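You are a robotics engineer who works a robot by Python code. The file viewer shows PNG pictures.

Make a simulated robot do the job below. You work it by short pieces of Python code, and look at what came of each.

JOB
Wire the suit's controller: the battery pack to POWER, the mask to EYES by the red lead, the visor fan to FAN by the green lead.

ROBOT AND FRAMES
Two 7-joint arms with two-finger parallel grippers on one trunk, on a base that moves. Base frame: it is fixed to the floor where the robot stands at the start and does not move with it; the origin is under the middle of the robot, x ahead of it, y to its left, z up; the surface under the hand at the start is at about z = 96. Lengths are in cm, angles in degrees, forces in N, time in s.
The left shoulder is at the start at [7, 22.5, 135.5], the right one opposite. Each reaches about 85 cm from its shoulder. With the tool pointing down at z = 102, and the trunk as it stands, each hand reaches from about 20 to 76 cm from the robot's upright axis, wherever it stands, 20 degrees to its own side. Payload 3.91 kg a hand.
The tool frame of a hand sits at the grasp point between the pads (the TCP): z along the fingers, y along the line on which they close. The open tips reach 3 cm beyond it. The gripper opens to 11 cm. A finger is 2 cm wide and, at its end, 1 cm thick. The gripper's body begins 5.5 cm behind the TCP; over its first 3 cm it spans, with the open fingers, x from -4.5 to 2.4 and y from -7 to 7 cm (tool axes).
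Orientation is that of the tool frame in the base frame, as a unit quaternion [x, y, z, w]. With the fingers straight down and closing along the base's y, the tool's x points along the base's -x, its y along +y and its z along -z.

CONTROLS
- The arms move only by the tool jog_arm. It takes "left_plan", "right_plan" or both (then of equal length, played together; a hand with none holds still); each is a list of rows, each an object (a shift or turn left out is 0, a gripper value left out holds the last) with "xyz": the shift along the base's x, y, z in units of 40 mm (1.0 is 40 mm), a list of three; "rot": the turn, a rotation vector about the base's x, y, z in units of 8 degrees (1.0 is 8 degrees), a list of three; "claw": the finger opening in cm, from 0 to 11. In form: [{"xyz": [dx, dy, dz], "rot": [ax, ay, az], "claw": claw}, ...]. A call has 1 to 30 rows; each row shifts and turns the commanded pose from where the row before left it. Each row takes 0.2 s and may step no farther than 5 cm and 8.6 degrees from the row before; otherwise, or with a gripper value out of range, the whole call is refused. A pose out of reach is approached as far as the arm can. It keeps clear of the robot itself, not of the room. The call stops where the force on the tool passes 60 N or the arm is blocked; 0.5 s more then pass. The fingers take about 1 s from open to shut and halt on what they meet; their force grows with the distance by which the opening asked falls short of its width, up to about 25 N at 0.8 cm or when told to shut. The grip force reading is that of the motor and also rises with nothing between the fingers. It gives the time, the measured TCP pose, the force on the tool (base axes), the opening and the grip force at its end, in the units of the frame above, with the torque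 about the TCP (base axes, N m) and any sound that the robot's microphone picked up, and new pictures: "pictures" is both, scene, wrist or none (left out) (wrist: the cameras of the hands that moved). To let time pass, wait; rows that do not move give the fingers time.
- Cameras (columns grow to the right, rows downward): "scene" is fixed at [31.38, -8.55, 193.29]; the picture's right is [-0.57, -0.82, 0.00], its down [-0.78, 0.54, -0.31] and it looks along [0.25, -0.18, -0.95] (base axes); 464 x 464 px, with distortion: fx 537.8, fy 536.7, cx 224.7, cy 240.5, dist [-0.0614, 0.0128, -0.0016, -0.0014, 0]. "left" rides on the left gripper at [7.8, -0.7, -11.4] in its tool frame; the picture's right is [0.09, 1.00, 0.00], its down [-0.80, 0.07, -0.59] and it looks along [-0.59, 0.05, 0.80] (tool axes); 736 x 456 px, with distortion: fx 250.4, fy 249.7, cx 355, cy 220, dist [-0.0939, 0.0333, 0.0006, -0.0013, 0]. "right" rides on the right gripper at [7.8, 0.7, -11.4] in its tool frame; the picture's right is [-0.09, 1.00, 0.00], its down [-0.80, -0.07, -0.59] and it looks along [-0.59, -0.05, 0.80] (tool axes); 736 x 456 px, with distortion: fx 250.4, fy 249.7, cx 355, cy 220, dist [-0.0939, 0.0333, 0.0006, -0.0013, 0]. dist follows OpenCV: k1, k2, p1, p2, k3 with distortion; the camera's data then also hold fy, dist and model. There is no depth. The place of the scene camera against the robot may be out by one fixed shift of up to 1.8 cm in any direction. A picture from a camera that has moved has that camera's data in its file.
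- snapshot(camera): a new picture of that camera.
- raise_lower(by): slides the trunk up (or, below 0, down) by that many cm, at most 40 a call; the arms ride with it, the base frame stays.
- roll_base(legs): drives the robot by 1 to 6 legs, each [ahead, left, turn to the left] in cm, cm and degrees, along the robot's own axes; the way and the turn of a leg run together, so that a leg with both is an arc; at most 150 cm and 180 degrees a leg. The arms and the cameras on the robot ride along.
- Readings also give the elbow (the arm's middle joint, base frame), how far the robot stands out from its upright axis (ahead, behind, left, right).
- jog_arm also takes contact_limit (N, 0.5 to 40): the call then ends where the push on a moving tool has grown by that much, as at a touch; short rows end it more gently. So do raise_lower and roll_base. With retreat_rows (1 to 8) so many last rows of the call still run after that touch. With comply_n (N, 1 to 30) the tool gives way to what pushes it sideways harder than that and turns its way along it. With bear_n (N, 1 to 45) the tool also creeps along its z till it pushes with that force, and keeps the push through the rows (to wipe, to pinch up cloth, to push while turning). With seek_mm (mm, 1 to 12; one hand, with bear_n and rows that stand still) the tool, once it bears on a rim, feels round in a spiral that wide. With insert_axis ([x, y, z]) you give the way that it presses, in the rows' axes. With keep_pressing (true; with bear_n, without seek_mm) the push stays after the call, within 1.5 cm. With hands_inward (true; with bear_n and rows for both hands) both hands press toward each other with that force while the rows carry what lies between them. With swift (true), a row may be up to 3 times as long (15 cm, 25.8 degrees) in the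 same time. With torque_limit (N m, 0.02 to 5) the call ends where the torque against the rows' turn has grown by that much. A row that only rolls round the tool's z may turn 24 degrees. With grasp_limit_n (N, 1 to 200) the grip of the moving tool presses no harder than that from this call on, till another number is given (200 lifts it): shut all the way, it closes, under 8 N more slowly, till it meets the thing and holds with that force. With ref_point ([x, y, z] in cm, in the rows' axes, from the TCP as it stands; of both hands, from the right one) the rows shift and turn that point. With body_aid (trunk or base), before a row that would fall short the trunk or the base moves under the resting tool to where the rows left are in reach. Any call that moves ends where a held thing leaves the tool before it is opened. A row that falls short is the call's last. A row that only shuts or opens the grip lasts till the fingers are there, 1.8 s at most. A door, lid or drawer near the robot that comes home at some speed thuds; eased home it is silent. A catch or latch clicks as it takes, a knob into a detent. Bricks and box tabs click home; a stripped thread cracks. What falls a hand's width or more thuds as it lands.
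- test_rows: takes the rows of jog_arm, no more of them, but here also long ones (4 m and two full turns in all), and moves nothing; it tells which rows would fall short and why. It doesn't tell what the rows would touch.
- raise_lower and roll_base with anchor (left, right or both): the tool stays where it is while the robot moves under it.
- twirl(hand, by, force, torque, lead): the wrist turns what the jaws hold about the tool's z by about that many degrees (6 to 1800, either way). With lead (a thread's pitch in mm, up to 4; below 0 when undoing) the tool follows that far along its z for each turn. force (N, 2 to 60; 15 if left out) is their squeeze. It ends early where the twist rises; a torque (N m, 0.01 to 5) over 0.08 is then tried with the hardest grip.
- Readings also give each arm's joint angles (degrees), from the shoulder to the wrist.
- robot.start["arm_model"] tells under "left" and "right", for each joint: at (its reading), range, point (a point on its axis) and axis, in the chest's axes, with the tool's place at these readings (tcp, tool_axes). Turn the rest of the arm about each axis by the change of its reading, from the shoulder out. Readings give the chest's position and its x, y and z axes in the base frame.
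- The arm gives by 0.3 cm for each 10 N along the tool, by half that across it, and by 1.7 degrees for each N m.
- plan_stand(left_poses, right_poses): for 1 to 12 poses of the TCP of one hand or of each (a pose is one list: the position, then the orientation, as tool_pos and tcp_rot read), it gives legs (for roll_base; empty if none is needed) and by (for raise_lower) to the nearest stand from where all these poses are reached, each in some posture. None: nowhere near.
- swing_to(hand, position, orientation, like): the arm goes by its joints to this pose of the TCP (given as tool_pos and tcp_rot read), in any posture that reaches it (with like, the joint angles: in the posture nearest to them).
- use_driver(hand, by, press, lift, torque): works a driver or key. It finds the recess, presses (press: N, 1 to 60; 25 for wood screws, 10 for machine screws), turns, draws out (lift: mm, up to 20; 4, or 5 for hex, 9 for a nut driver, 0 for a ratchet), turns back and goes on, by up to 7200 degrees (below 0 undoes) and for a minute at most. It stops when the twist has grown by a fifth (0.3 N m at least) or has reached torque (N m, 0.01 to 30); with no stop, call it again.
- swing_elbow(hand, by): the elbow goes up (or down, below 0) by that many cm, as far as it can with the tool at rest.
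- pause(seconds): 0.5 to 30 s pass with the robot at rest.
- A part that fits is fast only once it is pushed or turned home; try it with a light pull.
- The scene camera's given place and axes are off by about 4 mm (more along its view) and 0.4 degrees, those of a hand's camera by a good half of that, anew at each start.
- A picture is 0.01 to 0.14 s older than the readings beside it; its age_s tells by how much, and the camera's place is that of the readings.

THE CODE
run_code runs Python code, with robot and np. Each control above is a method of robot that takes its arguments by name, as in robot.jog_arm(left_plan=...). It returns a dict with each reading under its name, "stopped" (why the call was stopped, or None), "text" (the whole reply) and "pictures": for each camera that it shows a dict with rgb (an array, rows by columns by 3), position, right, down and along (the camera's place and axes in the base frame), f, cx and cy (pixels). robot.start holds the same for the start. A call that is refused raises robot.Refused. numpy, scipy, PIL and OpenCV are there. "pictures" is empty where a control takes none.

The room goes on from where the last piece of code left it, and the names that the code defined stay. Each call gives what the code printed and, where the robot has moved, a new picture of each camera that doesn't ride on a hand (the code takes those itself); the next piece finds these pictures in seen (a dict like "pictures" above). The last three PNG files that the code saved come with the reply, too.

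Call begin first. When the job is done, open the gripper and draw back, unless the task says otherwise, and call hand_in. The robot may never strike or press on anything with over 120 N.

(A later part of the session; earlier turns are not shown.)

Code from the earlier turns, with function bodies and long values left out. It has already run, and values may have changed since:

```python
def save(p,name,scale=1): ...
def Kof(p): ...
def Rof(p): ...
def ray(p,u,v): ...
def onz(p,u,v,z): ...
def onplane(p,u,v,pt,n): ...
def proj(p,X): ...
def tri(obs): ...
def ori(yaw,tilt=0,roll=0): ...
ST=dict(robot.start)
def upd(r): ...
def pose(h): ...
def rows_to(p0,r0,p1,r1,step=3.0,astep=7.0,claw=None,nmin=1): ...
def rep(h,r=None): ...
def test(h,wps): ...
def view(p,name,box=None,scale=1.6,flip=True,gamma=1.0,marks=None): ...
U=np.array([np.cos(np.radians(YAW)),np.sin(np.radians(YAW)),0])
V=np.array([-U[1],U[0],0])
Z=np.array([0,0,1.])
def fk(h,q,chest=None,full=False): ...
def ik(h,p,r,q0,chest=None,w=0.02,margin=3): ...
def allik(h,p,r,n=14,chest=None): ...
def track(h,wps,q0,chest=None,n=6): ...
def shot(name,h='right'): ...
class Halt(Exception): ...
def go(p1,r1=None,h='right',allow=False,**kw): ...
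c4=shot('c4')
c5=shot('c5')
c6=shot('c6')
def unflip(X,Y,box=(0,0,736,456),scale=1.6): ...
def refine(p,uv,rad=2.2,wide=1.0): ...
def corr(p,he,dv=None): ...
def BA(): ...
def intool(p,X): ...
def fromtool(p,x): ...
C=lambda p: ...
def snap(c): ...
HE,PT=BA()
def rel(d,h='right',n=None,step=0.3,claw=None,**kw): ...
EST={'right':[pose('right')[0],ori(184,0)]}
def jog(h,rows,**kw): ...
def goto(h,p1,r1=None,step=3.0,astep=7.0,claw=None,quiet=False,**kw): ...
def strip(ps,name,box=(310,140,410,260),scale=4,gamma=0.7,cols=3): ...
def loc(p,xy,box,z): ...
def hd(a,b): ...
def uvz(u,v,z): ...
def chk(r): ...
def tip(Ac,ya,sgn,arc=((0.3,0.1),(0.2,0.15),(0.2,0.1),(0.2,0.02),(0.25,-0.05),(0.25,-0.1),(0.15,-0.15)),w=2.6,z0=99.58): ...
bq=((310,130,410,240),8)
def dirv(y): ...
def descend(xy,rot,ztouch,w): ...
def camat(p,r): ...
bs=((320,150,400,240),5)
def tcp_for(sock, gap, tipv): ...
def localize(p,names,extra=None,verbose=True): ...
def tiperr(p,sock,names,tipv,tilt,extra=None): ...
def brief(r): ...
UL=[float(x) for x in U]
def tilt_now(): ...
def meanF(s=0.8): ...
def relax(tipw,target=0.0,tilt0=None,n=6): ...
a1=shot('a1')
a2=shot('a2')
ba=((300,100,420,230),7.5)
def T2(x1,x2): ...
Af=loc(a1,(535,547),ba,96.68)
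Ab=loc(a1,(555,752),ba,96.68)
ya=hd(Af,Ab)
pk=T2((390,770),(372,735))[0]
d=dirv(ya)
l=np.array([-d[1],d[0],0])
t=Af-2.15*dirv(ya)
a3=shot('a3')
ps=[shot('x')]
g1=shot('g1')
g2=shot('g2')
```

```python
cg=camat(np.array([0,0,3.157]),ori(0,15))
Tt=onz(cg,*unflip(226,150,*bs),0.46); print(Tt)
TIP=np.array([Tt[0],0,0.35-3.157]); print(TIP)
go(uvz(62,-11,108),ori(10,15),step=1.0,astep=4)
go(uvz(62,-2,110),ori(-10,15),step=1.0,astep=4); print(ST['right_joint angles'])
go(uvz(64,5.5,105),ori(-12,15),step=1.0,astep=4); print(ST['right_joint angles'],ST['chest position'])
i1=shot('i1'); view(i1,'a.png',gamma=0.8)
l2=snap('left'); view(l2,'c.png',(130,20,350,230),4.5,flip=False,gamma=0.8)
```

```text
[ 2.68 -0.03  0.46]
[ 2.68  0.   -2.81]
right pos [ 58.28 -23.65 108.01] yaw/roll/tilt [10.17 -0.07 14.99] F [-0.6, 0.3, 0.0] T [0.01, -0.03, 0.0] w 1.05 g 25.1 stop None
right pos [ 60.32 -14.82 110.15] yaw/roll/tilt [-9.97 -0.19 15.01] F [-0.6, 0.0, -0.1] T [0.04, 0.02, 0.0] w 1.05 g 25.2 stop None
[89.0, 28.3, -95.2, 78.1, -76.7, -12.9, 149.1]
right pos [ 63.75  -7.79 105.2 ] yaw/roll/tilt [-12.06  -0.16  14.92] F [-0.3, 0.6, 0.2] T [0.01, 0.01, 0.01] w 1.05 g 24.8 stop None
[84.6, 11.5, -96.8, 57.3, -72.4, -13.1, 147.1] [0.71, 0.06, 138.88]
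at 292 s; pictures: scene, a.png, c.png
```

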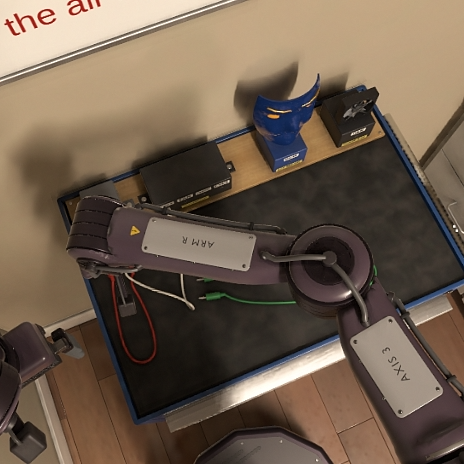

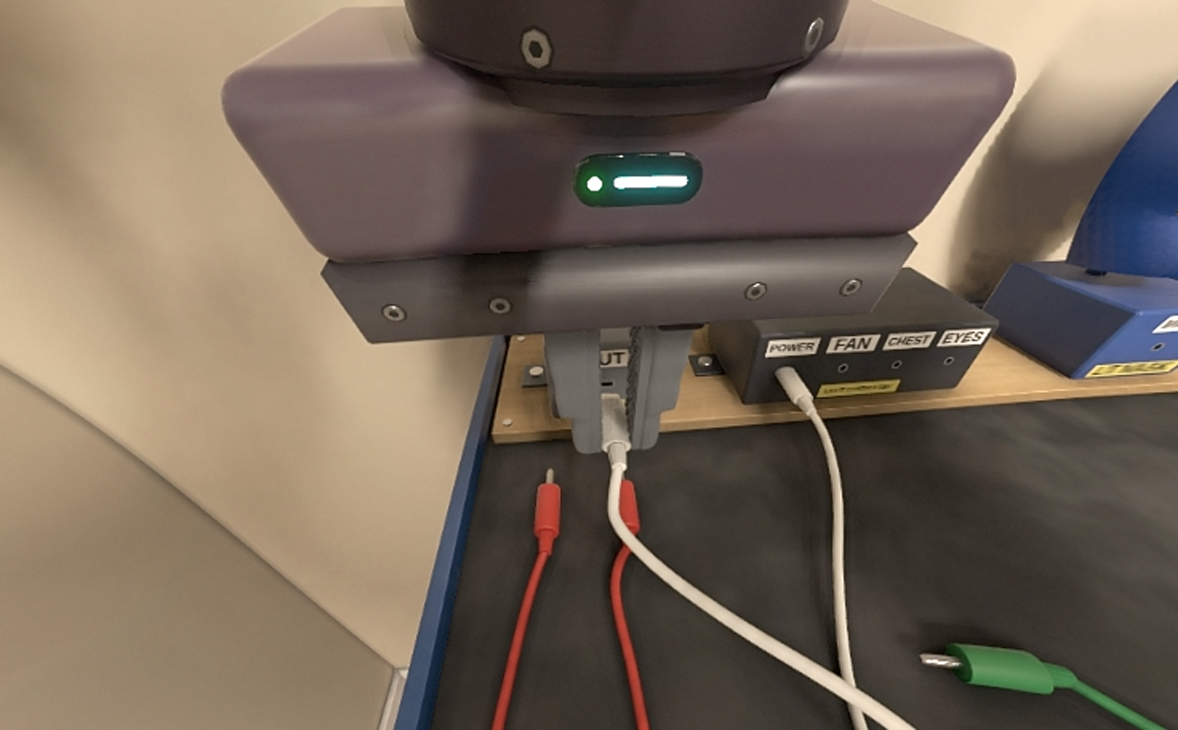

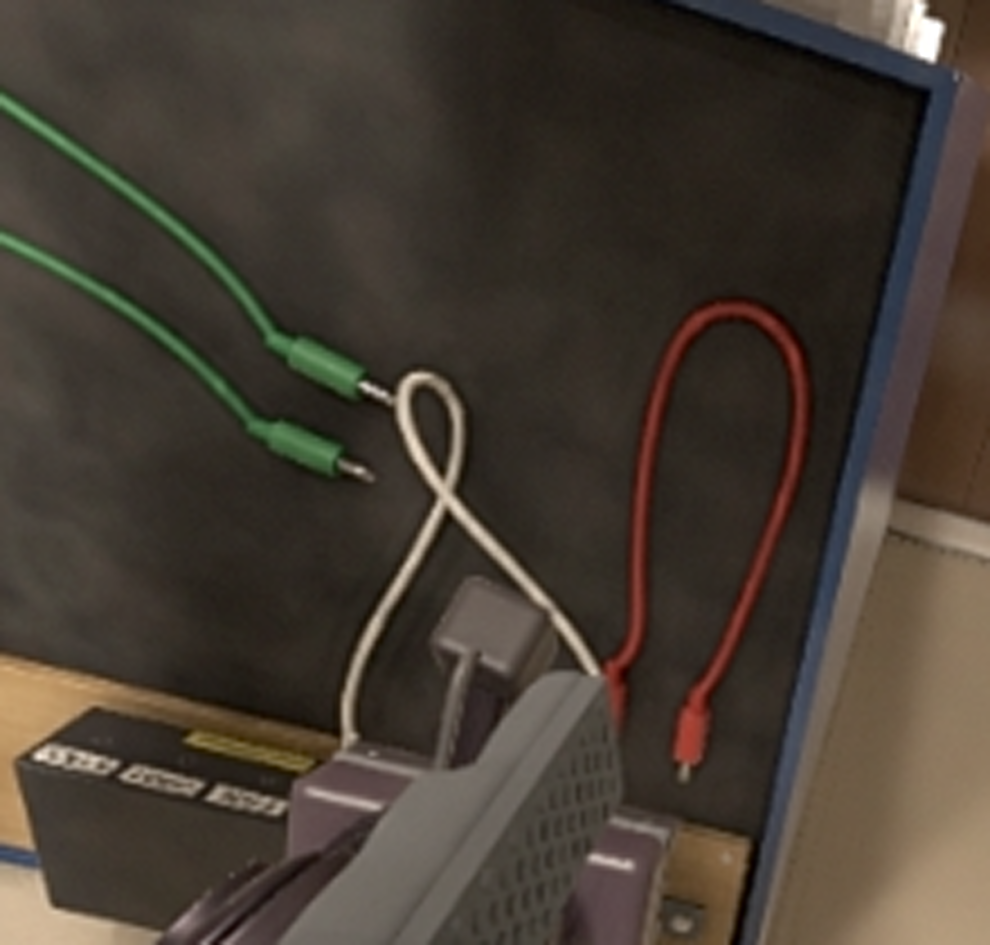

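```python
go(tcp_for('OUT',1.2,TIP),ori(-12,15),step=0.8); print(ST['right_joint angles'],ST['chest position'])
i2=shot('i2'); bz=((325,180,385,240),14)
view(i2,'a.png',*bz,gamma=0.7,marks=proj(C(i2),[PT['OUT'],PT['OUT']-V*0.43]))
e=tiperr(i2,'OUT',['FANc','CHEST','EYES'],TIP,15)
```

```text
right pos [ 66.27  -8.51 102.34] yaw/roll/tilt [-11.95  -0.17  14.93] F [0.5, -0.3, 0.3] T [0.0, 0.02, -0.02] w 1.05 g 25.1 stop None
[82.1, 6.2, -98.8, 44.0, -67.9, -10.2, 139.6] [0.73, 0.07, 138.88]
  loc shift [-0.07 -0.04 -0.07 -0.01  0.02  0.03] res [-0.17 -0.14  0.13 -0.14  0.01  0.23]
  socket - tip (u,v,z): [1.32 0.07 0.06]
at 293 s; pictures: scene, a.png
```

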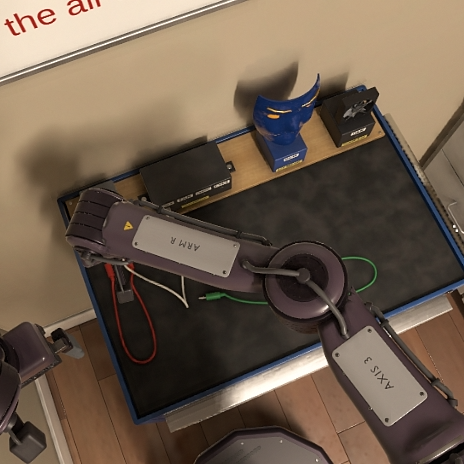

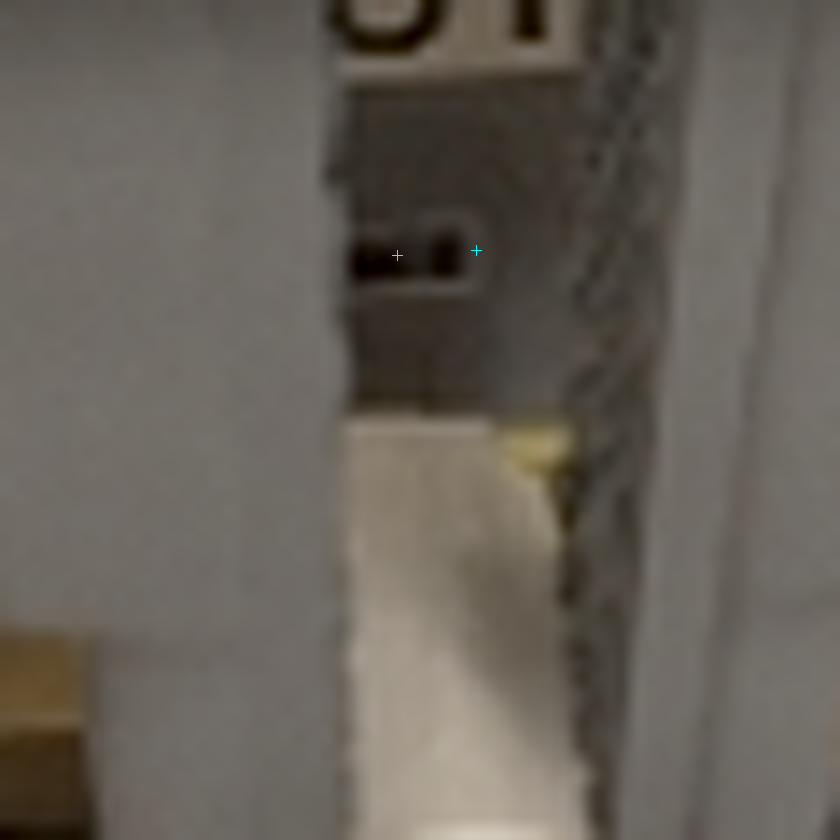

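```python
ex=[(PT['OUT']-V*0.43,unflip(463,256,*bz))]
e=tiperr(i2,'OUT',['FANc','CHEST','EYES'],TIP,15,ex)
OFF=np.array([0.15,-0.02,-0.07]); d=e-OFF
jog('right',rel(U*(d[0]-0.45)+V*d[1]+Z*d[2],n=4),contact_limit=3)
i3=shot('i3'); e=tiperr(i3,'OUT',['FANc','CHEST','EYES'],TIP,15)
view(i3,'a.png',*bz,gamma=0.7)
```

```text
loc shift [-0.1  -0.04 -0.1  -0.1   0.05  0.1 ] res [-0.17 -0.01  0.13 -0.1   0.01  0.18 -0.01 -0.13]
  socket - tip (u,v,z): [1.34 0.07 0.09]
  loc shift [ 0.01 -0.04 -0.03  0.03 -0.    0.11] res [-0.08 -0.18 -0.12  0.18  0.18  0.  ]
  socket - tip (u,v,z): [ 0.48 -0.05 -0.09]
at 295 s; pictures: scene, a.png
```

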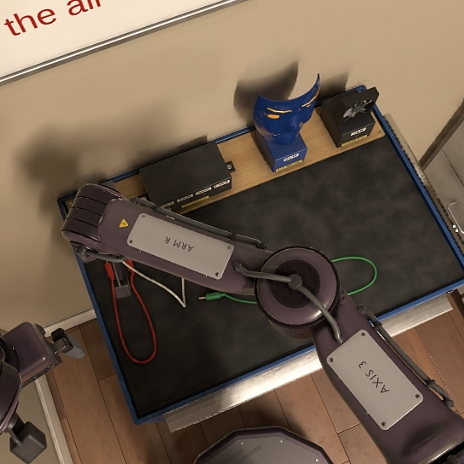

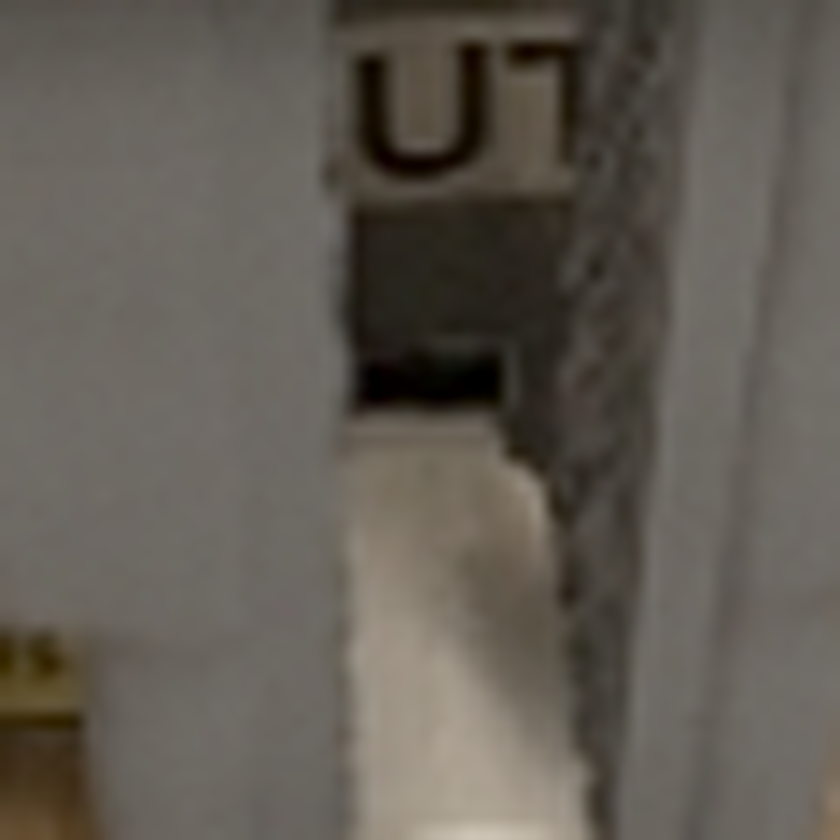

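```python
r=jog('right',rel(U*1.1,n=18),contact_limit=7); rep('right'); print(meanF())
EST['right']=list(pose('right'))
i4=shot('i4'); e=tiperr(i4,'OUT',['FANc','CHEST','EYES'],TIP,15)
strip([i3,i4],'a.png',box=(330,180,380,240),scale=11,gamma=0.6)
```

```text
right pos [ 67.79  -8.69 102.47] yaw/roll/tilt [-12.06  -0.17  14.81] F [-3.5, -0.1, -0.2] T [0.01, 0.11, 0.04] w 1.06 g 25.4 stop stopped in row 17 (right hand): the force on the tool changed by as much as was asked; the commanded pose now lies on the row's line, as far along as the tool got
[-2.75  0.29  0.02]
  loc shift [ 0.07 -0.04 -0.01  0.03 -0.02  0.14] res [-0.17 -0.06  0.06  0.06  0.1   0.02]
  socket - tip (u,v,z): [-0.19 -0.06 -0.12]
at 299 s; pictures: scene, a.png
```

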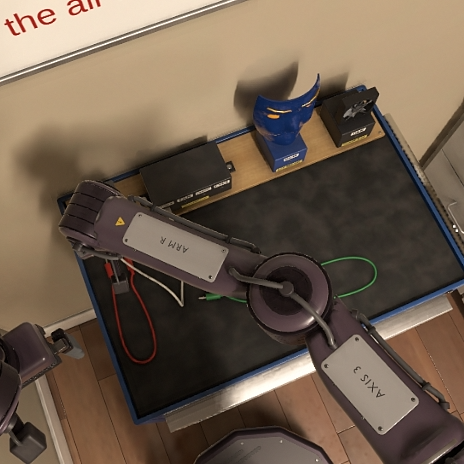

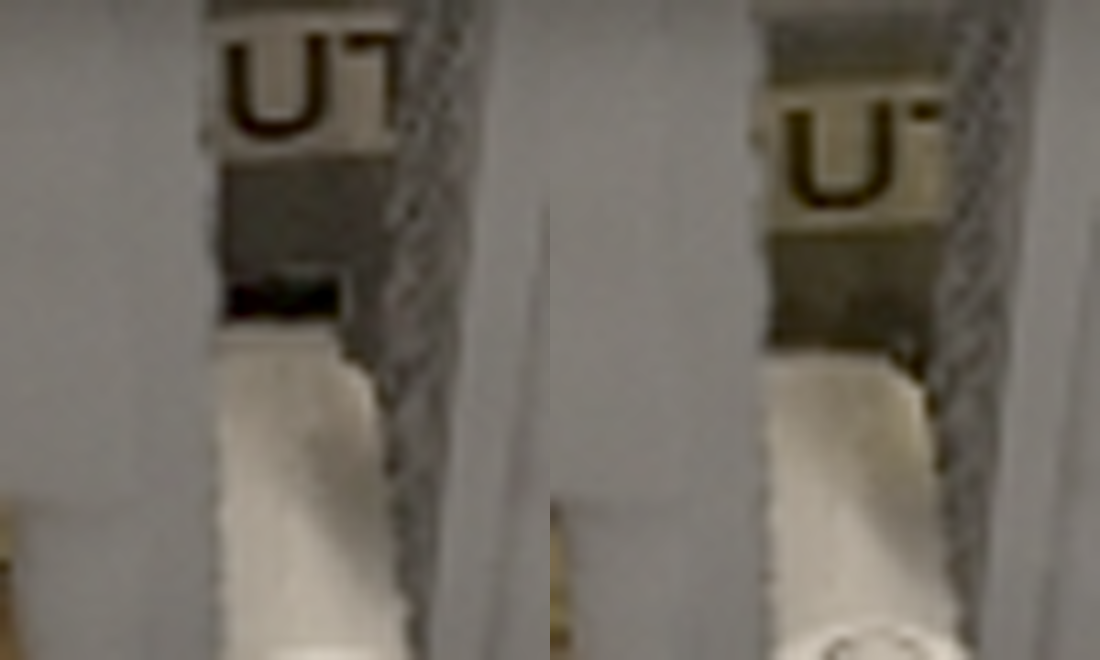

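```python
def press(tipv,F=20,dt=2.0,n=8,hold=6):
    tipw=U*tipv[0]+Z*tipv[2]; p_before=pose('right')[0]
    rows=[{'rot':list(-V*dt/n/8)} for i in range(n)]+[{'xyz':[0,0,0]}]*hold
    r=jog('right',rows,bear_n=F,insert_axis=UL,ref_point=[float(x) for x in tipw]); rep('right')
    print('  moved',(pose('right')[0]-p_before)@np.array([U,V,Z]).T,ST['right_joint angles'],ST['chest position'])
    EST['right']=list(pose('right')); return r
r=press(TIP,20,2.2)
i5=shot('i5'); e=tiperr(i5,'OUT',['FANc','CHEST','EYES'],TIP,15)
strip([i4,i5],'a.png',box=(330,160,380,250),scale=10,gamma=0.6)
```

```text
NOTE ['heard: snap']
right pos [ 68.35  -8.62 102.56] yaw/roll/tilt [-11.63  -0.24  15.86] F [-19.8, 2.2, 1.8] T [-0.03, 0.49, -0.02] w 1.04 g 24.6 stop None
  moved [0.53 0.18 0.1 ] [81.5, 0.1, -100.1, 30.7, -66.1, -6.9, 133.1] [0.12, 0.21, 138.94]
  loc shift [-0.14 -0.13 -0.09  0.07  0.01  0.05] res [-0.22 -0.22 -0.09  0.11  0.22  0.04]
  socket - tip (u,v,z): [-0.59 -0.13 -0.19]
at 303 s; pictures: scene, a.png
```

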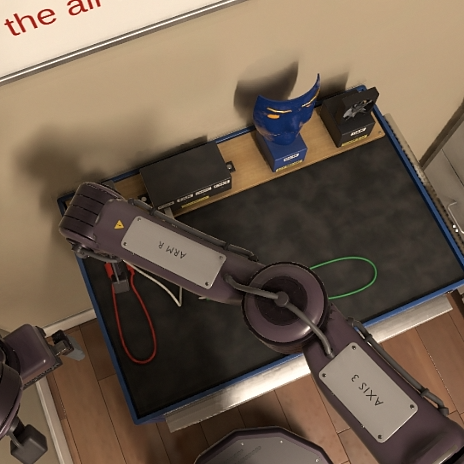

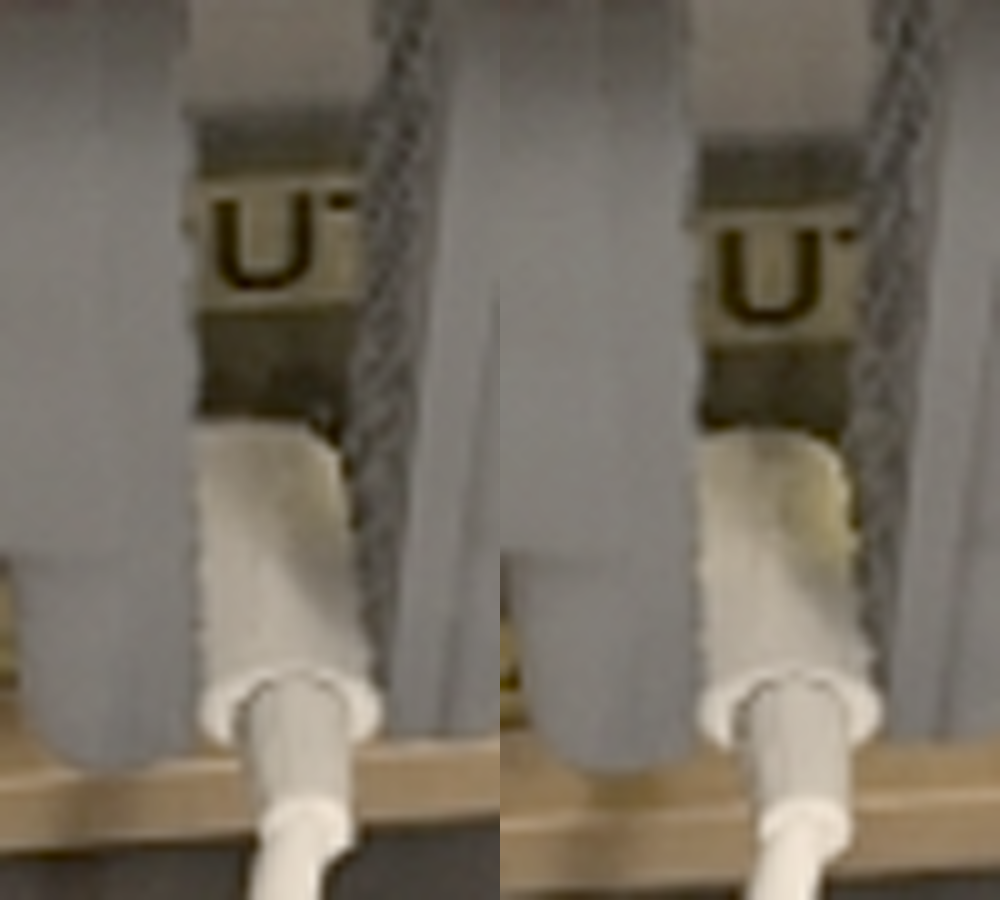

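```python
def finish(tipv,tilt,wopen=2.2):
    tipw=U*tipv[0]+Z*tipv[2]
    relax(tipw,0,tilt,n=7)
    p0=pose('right')[0]; f=meanF()
    jog('right',rel(-U*(3-f[0])*0.035,n=3)); print('  pull',meanF(),(pose('right')[0]-p0)@U)
    jog('right',rel(U*0.12,n=2)); print('  ',meanF(),(pose('right')[0]-p0)@U)
    jog('right',[{'claw':wopen}]); rep('right')
    EST['right']=[pose('right')[0],pose('right')[1]]
    jog('right',rel(-U*0.3+Z*0.3,n=2)+rel(-U*0.7+Z*3.5,n=5))
finish(TIP,15)
go(uvz(63,6.5,107),ori(-12,15),claw=7); 
o2=shot('o2'); view(o2,'a.png',(240,40,440,250),5,gamma=0.7)
l2=snap('left'); view(l2,'c.png',(130,20,350,230),4.5,flip=False,gamma=0.8)
```

```text
F(u,v,z) [-20.48  -1.91   2.34] ori [-11.66  -0.47  15.77] pos [ 68.35  -8.62 102.56]
  F(u,v,z) [-11.46  -0.64  -0.57] ori [-11.76  -0.33  15.87] pos [ 68.35  -8.63 102.56]
  F(u,v,z) [-8.35 -0.27  1.06] ori [-11.76  -0.49  15.42] pos [ 68.37  -8.62 102.57]
  F(u,v,z) [-4.28  0.22  0.23] ori [-11.75  -0.36  15.63] pos [ 68.36  -8.63 102.56]
  F(u,v,z) [-5.03 -0.5  -1.28] ori [-12.22  -0.49  14.85] pos [ 68.4   -8.62 102.6 ]
  F(u,v,z) [-3.16 -0.41 -0.13] ori [-12.2   -0.34  15.17] pos [ 68.39  -8.62 102.59]
  F(u,v,z) [ 3.25  2.8  -2.21] ori [-11.93  -0.01  15.37] pos [ 68.36  -8.63 102.58]
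  pull [ 2.84  3.08 -2.46] -0.017483835106494674
   [-1.47  2.52 -1.99] -0.01686972657294962
right pos [ 68.23  -8.92 102.49] yaw/roll/tilt [-11.84  -0.18  15.04] F [-0.3, 0.7, 0.7] T [0.03, 0.02, -0.02] w 2.23 g 0.0 stop None
right pos [ 63.14  -6.77 107.02] yaw/roll/tilt [-12.26   0.11  15.01] F [-0.7, -0.6, 0.8] T [0.0, 0.04, -0.01] w 7.0 g 0.1 stop None
at 323 s; pictures: scene, a.png, c.png
```

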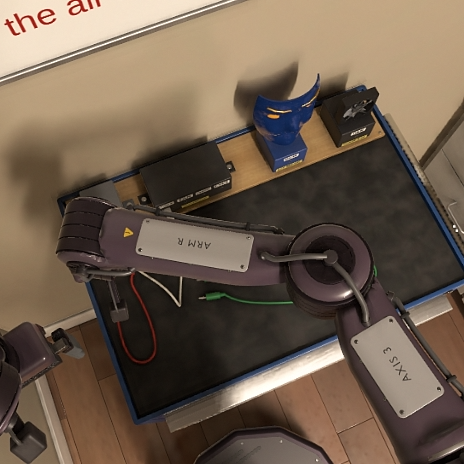

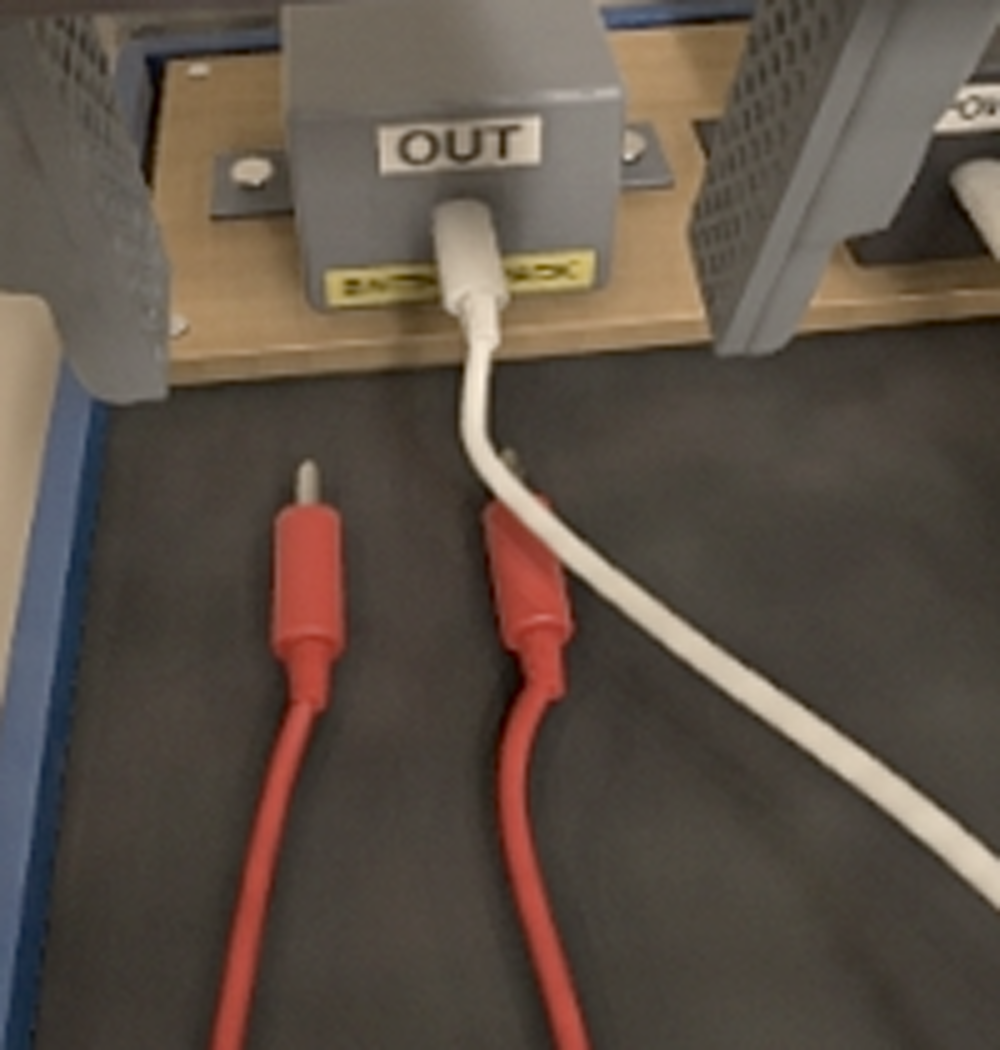

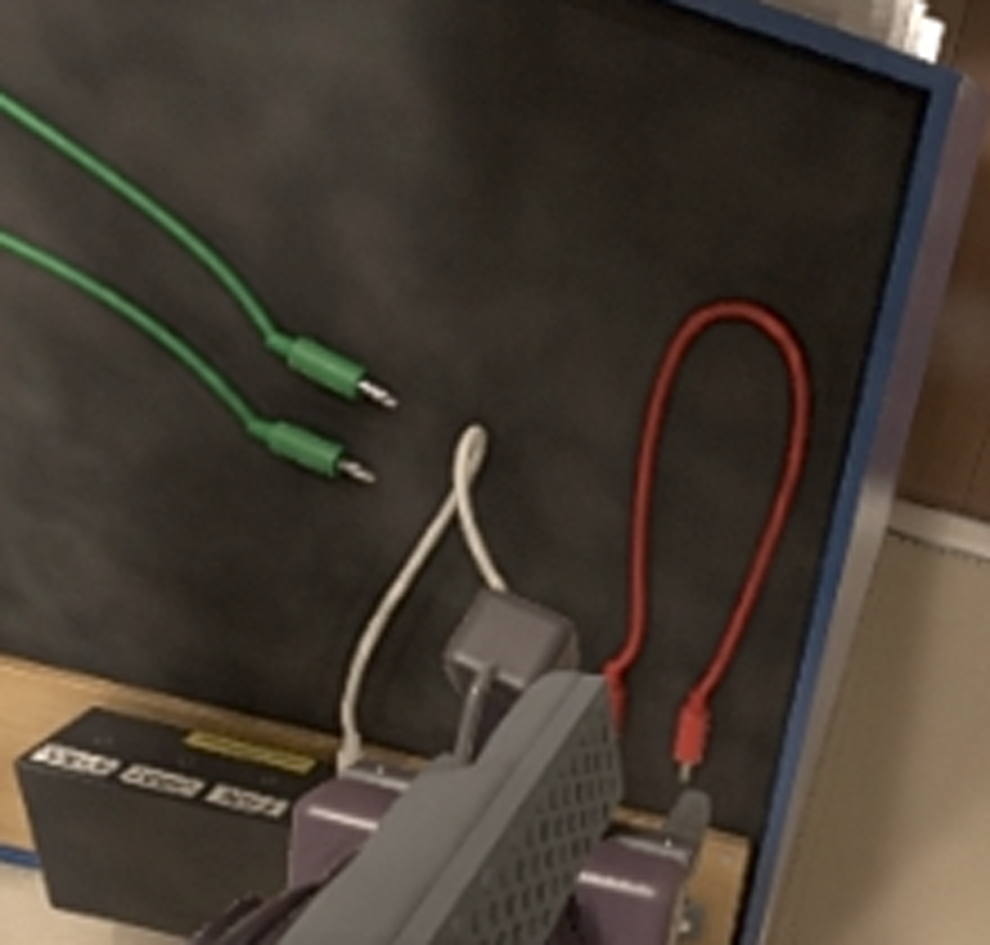

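```python
bo2=((240,40,440,250),5)
def UV(X): return np.array([X@U,X@V,X[2]])
for nm,xy,z in [('r1 tip',(308,462),96.5),('r1 front',(308,505),97.08),('r1 back',(309,628),97.08),('r2 back',(538,620),97.08),('r2 relief',(545,688),96.5),('c1',(513,770),96.2),('c2',(525,870),96.2),('c3',(550,960),96.2)]:
    print(nm,UV(loc(o2,xy,bo2,z)))
go(uvz(57,6,106),ori(-5,10),claw=2.0)
o3=shot('o3'); view(o3,'a.png',(240,40,440,250),5,gamma=0.7)
```

```text
r1 tip [67.19  9.01 96.5 ]
r1 front [65.78  8.99 97.08]
r1 back [63.3   9.02 97.08]
r2 back [63.07  5.2  97.08]
r2 relief [62.16  5.21 96.5 ]
c1 [60.98  5.9  96.2 ]
c2 [59.43  5.93 96.2 ]
c3 [58.15  5.76 96.2 ]
right pos [ 57.23  -5.81 105.92] yaw/roll/tilt [-5.41  0.01  9.88] F [-0.8, 0.0, 0.1] T [0.01, -0.03, 0.02] w 2.05 g 0.0 stop None
at 324 s; pictures: scene, a.png
```

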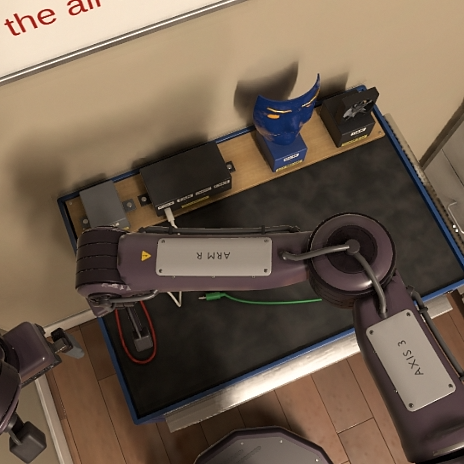

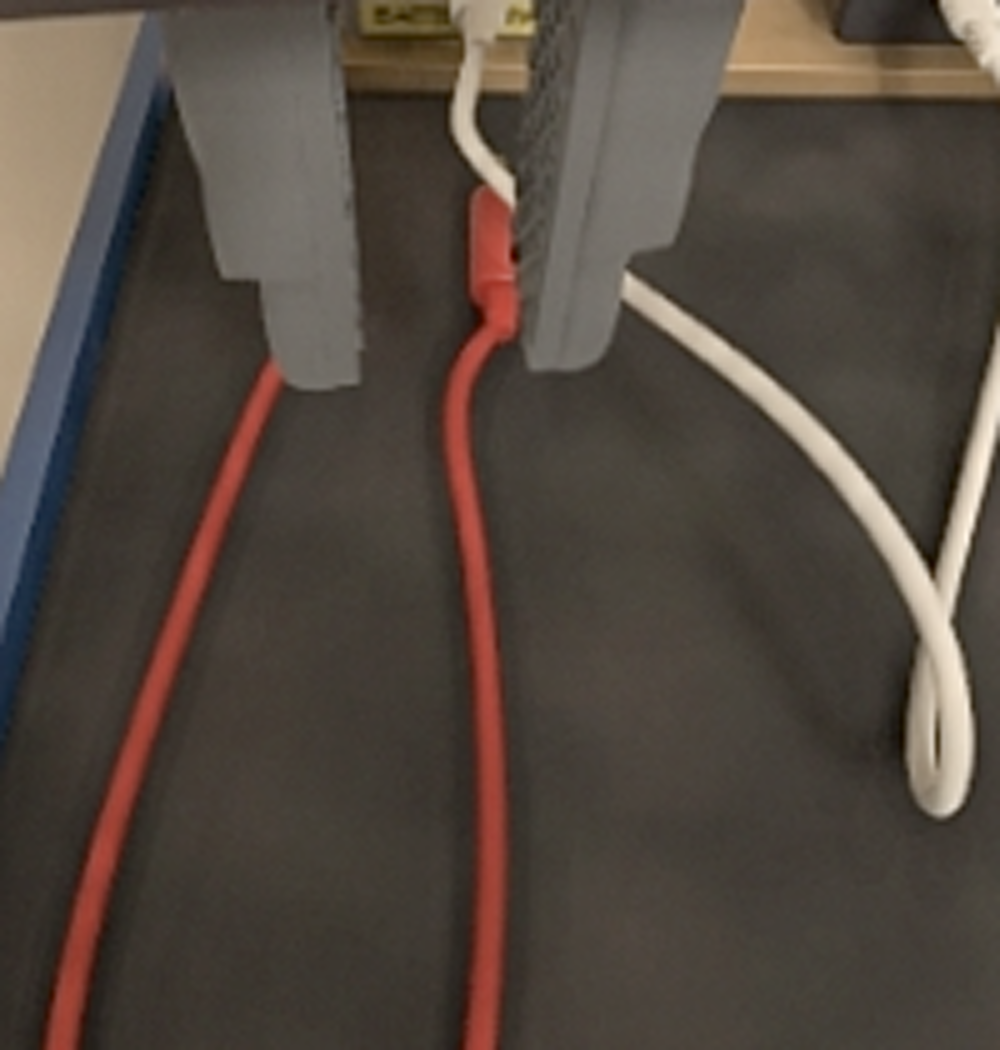

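```python
c_a=loc(o3,(459,450),bo2,96.2);c_b=loc(o3,(479,590),bo2,96.2); cc=(c_a+c_b)/2; yc=hd(c_a,c_b); print(UV(cc),yc)
t=cc-dirv(yc)*0.25
test('right',[([t[0],t[1],99.2],ori(yc,5)),(np.array([t[0],t[1],99.5])-U*9,ori(yc,5))])
descend(t,ori(yc,5),99.06,1.6)
jog('right',[{'claw':0.15},{'claw':0.15}],grasp_limit_n=6); rep('right')
jog('right',rel(Z*0.3,n=2)+rel(-U*9,step=0.5),contact_limit=4); rep('right'); print(ST['right_joint angles'])
o4=shot('o4'); view(o4,'a.png',(240,60,440,270),5,gamma=0.7)
l2=snap('left'); view(l2,'c.png',(130,20,350,230),4.5,flip=False,gamma=0.8)
```

```text
[58.1   5.77 96.2 ] -4.402173302487207
every row is in reach
right pos [57.74 -6.27 99.06] yaw/roll/tilt [-4.6  -0.15  4.94] F [0.1, 0.1, 0.2] T [0.01, 0.03, -0.01] w 1.55 g 0.1 stop stopped in row 10 (right hand): the force on the tool changed by as much as was asked; the commanded pose now lies on the row's line, as far along as the tool got
right pos [57.79 -6.46 99.19] yaw/roll/tilt [-4.14 -0.17  4.83] F [0.4, 0.8, -0.2] T [0.02, 0.02, 0.0] w 0.35 g 4.9 stop None
right pos [48.86 -4.56 99.54] yaw/roll/tilt [-4.13 -0.06  4.82] F [0.2, 0.0, -0.2] T [0.03, 0.0, 0.03] w 0.35 g 4.5 stop None
[76.7, 18.5, -95.9, 83.5, -76.7, -16.2, 158.2]
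at 337 s; pictures: scene, a.png, c.png
```

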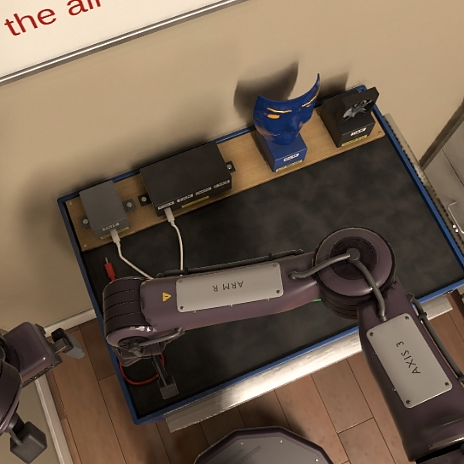

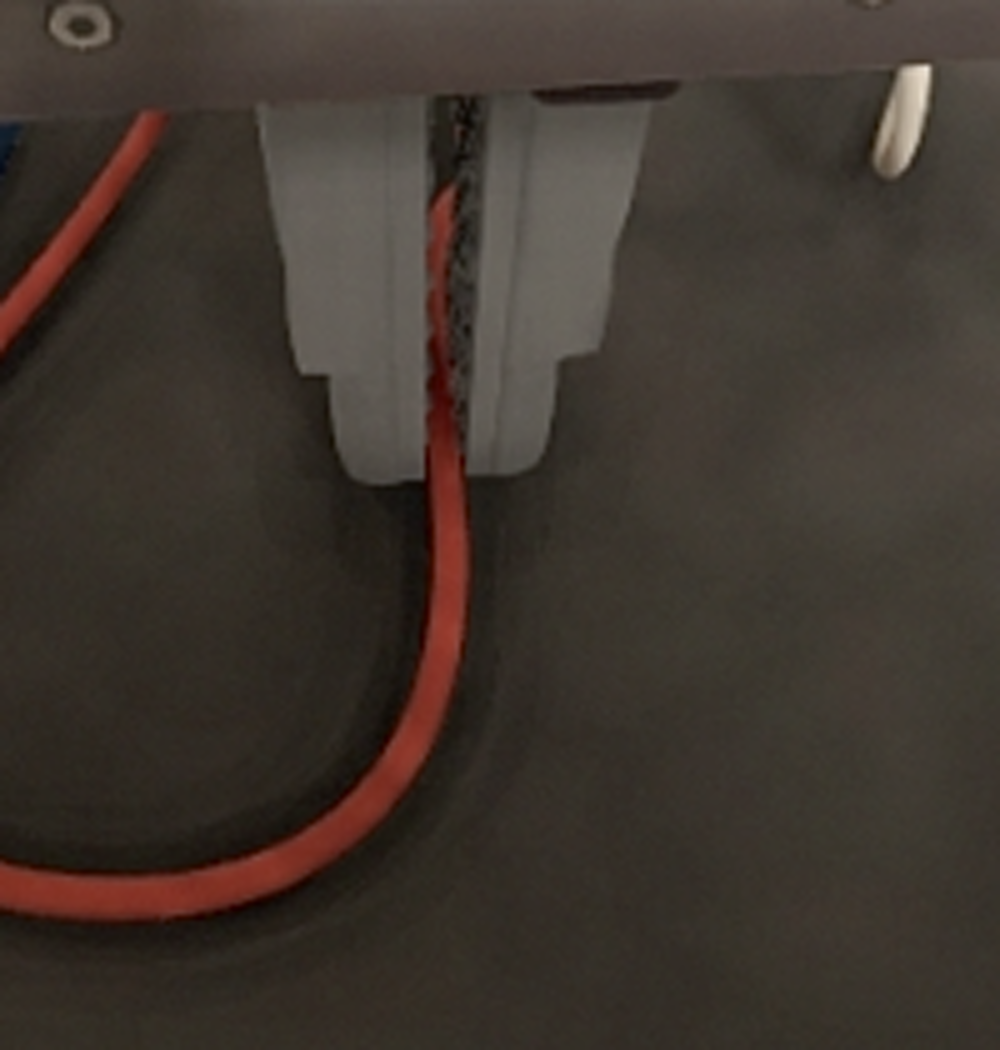

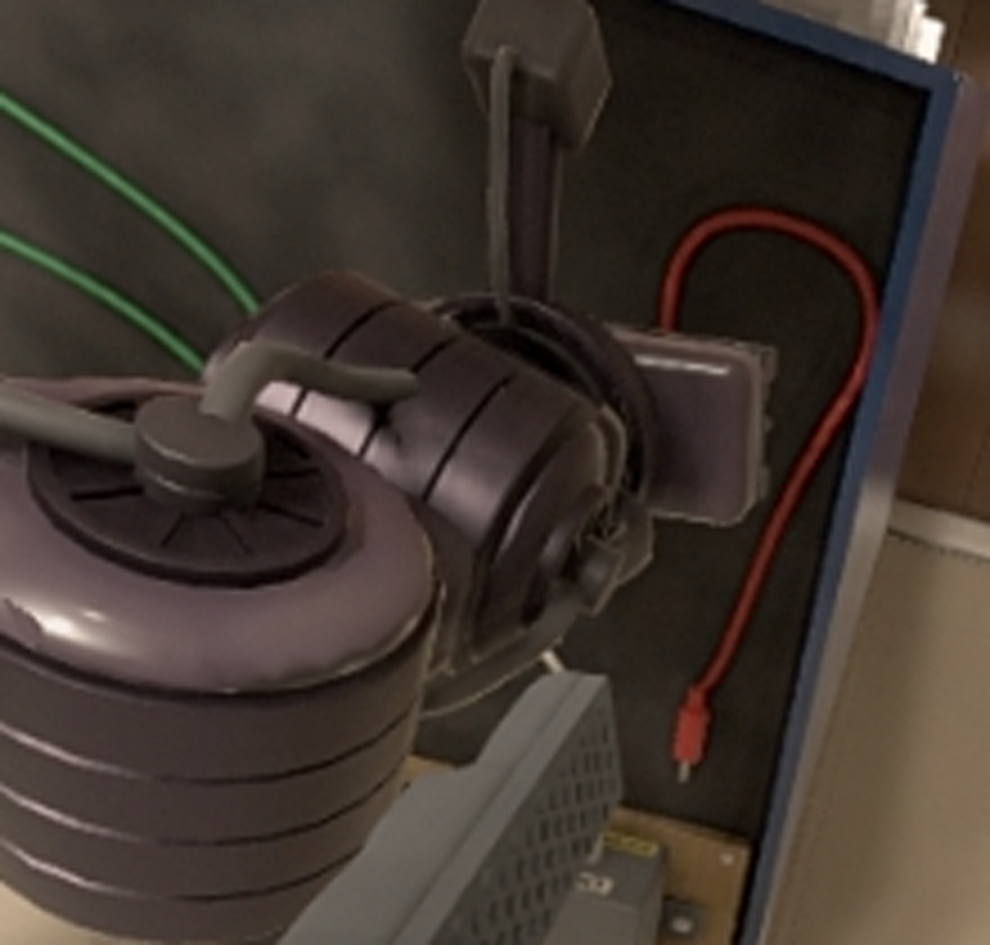

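```python
jog('right',rel(-Z*0.3,n=2)); jog('right',[{'claw':1.6}]); jog('right',rel(Z*4,n=4))
go(uvz(51,5.5,105),ori(-5,22),claw=3.5); print(ST['right_joint angles'])
o5=shot('o5'); view(o5,'a.png',(290,110,430,260),7,gamma=0.7)
for nm,ob in [('mouthL',[(c4,(915,267)),(c5,(1073,254)),(c6,(947,208))]),('eyeL',[(c4,(1020,125)),(c5,(1148,112))])]:
    X,res=tri([(C(p),*unflip(*xy)) for p,xy in ob]); print(nm,UV(X),res)
view(i1,'b.png',(0,150,200,420),4,gamma=0.7)
```

```text
right pos [ 51.03  -5.38 104.96] yaw/roll/tilt [-4.81  0.46 21.9 ] F [0.0, 0.0, 0.0] T [-0.01, 0.02, -0.02] w 3.46 g 0.0 stop None
[87.5, 22.3, -102.2, 98.2, -73.0, -25.9, 169.5]
mouthL [ 77.59 -33.48 105.8 ] [array([10.2, -3. ]), array([ 0.1, -1. ]), array([-8.8,  2.7])]
eyeL [ 99.48 -61.77 115.54] [array([ 0.5, -1. ]), array([-0.9,  1.2])]
at 341 s; pictures: scene, a.png, b.png
```

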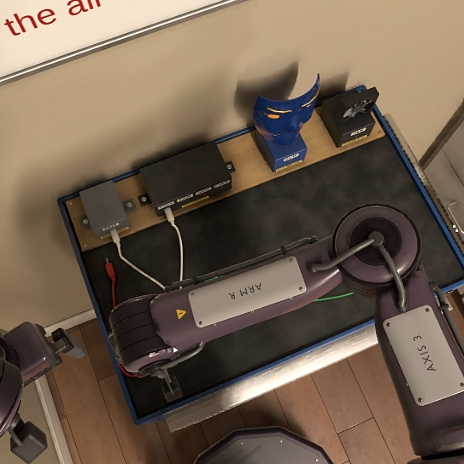

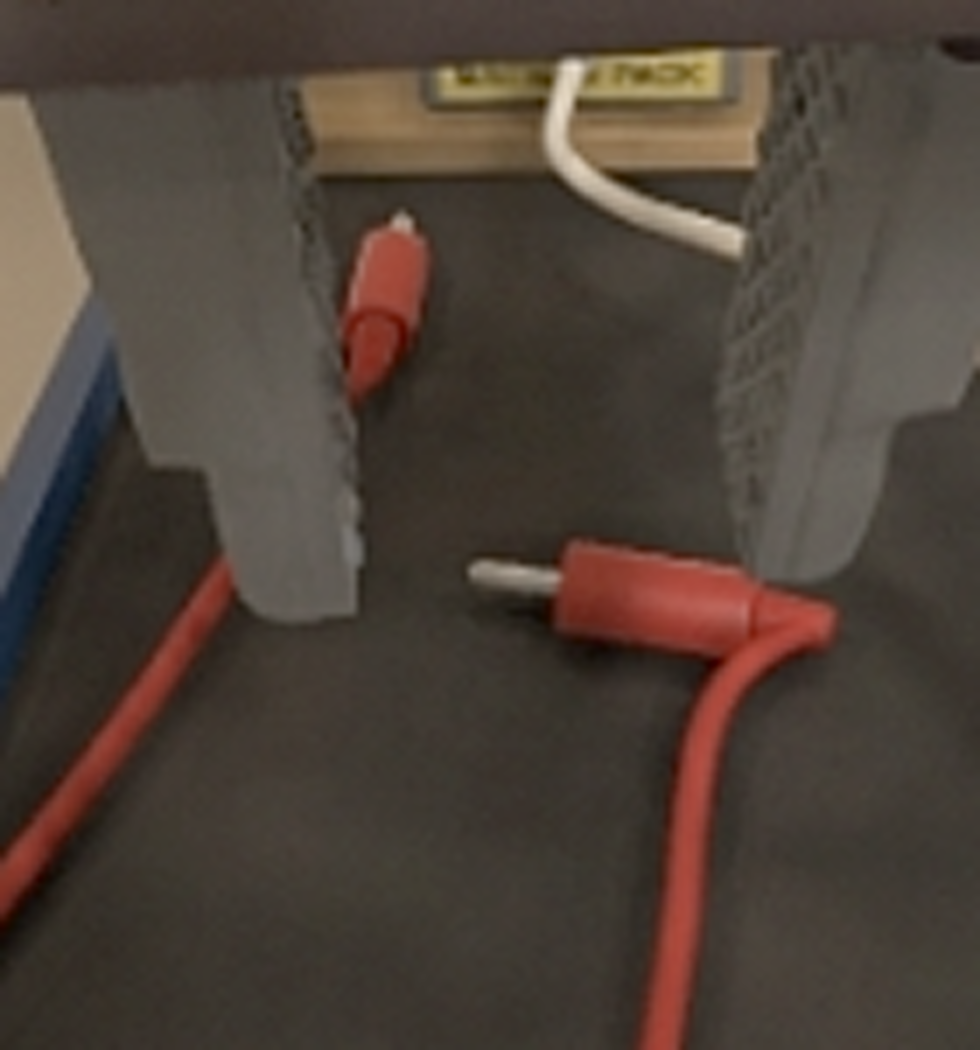

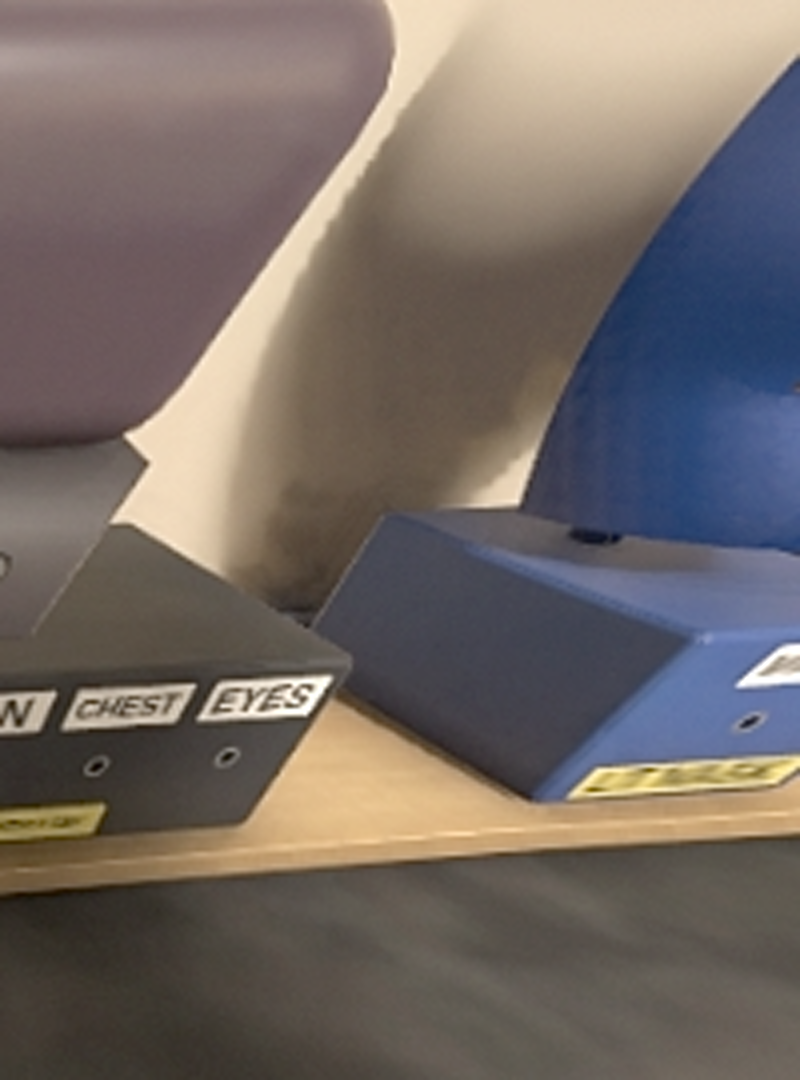

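```python
b5=((290,110,430,260),7)
Rt=loc(o5,(470,572),b5,96.55);Rr=loc(o5,(835,622),b5,96.55); yr=hd(Rt,Rr); print(UV(Rt),UV(Rr),yr,np.linalg.norm(Rt-Rr))
t=Rt-dirv(yr)*3.0
go([t[0],t[1],108],ori(30,10)); go([t[0],t[1],106.5],ori(yr,5),claw=3)
o6=shot('o6'); view(o6,'a.png',(270,60,430,230),6,gamma=0.7)
```

```text
[57.3   6.98 96.55] [56.3   2.1  96.55] 66.47346531671873 4.98077771897994
right pos [ 56.09  -7.77 107.9 ] yaw/roll/tilt [30.28  0.37  9.61] F [1.0, 0.6, 0.0] T [0.0, -0.02, 0.0] w 3.46 g 0.0 stop None
right pos [ 56.36  -7.83 106.54] yaw/roll/tilt [66.72  0.22  5.5 ] F [-0.4, -1.0, 0.2] T [-0.01, -0.01, 0.0] w 3.16 g 0.1 stop None
at 345 s; pictures: scene, a.png
```

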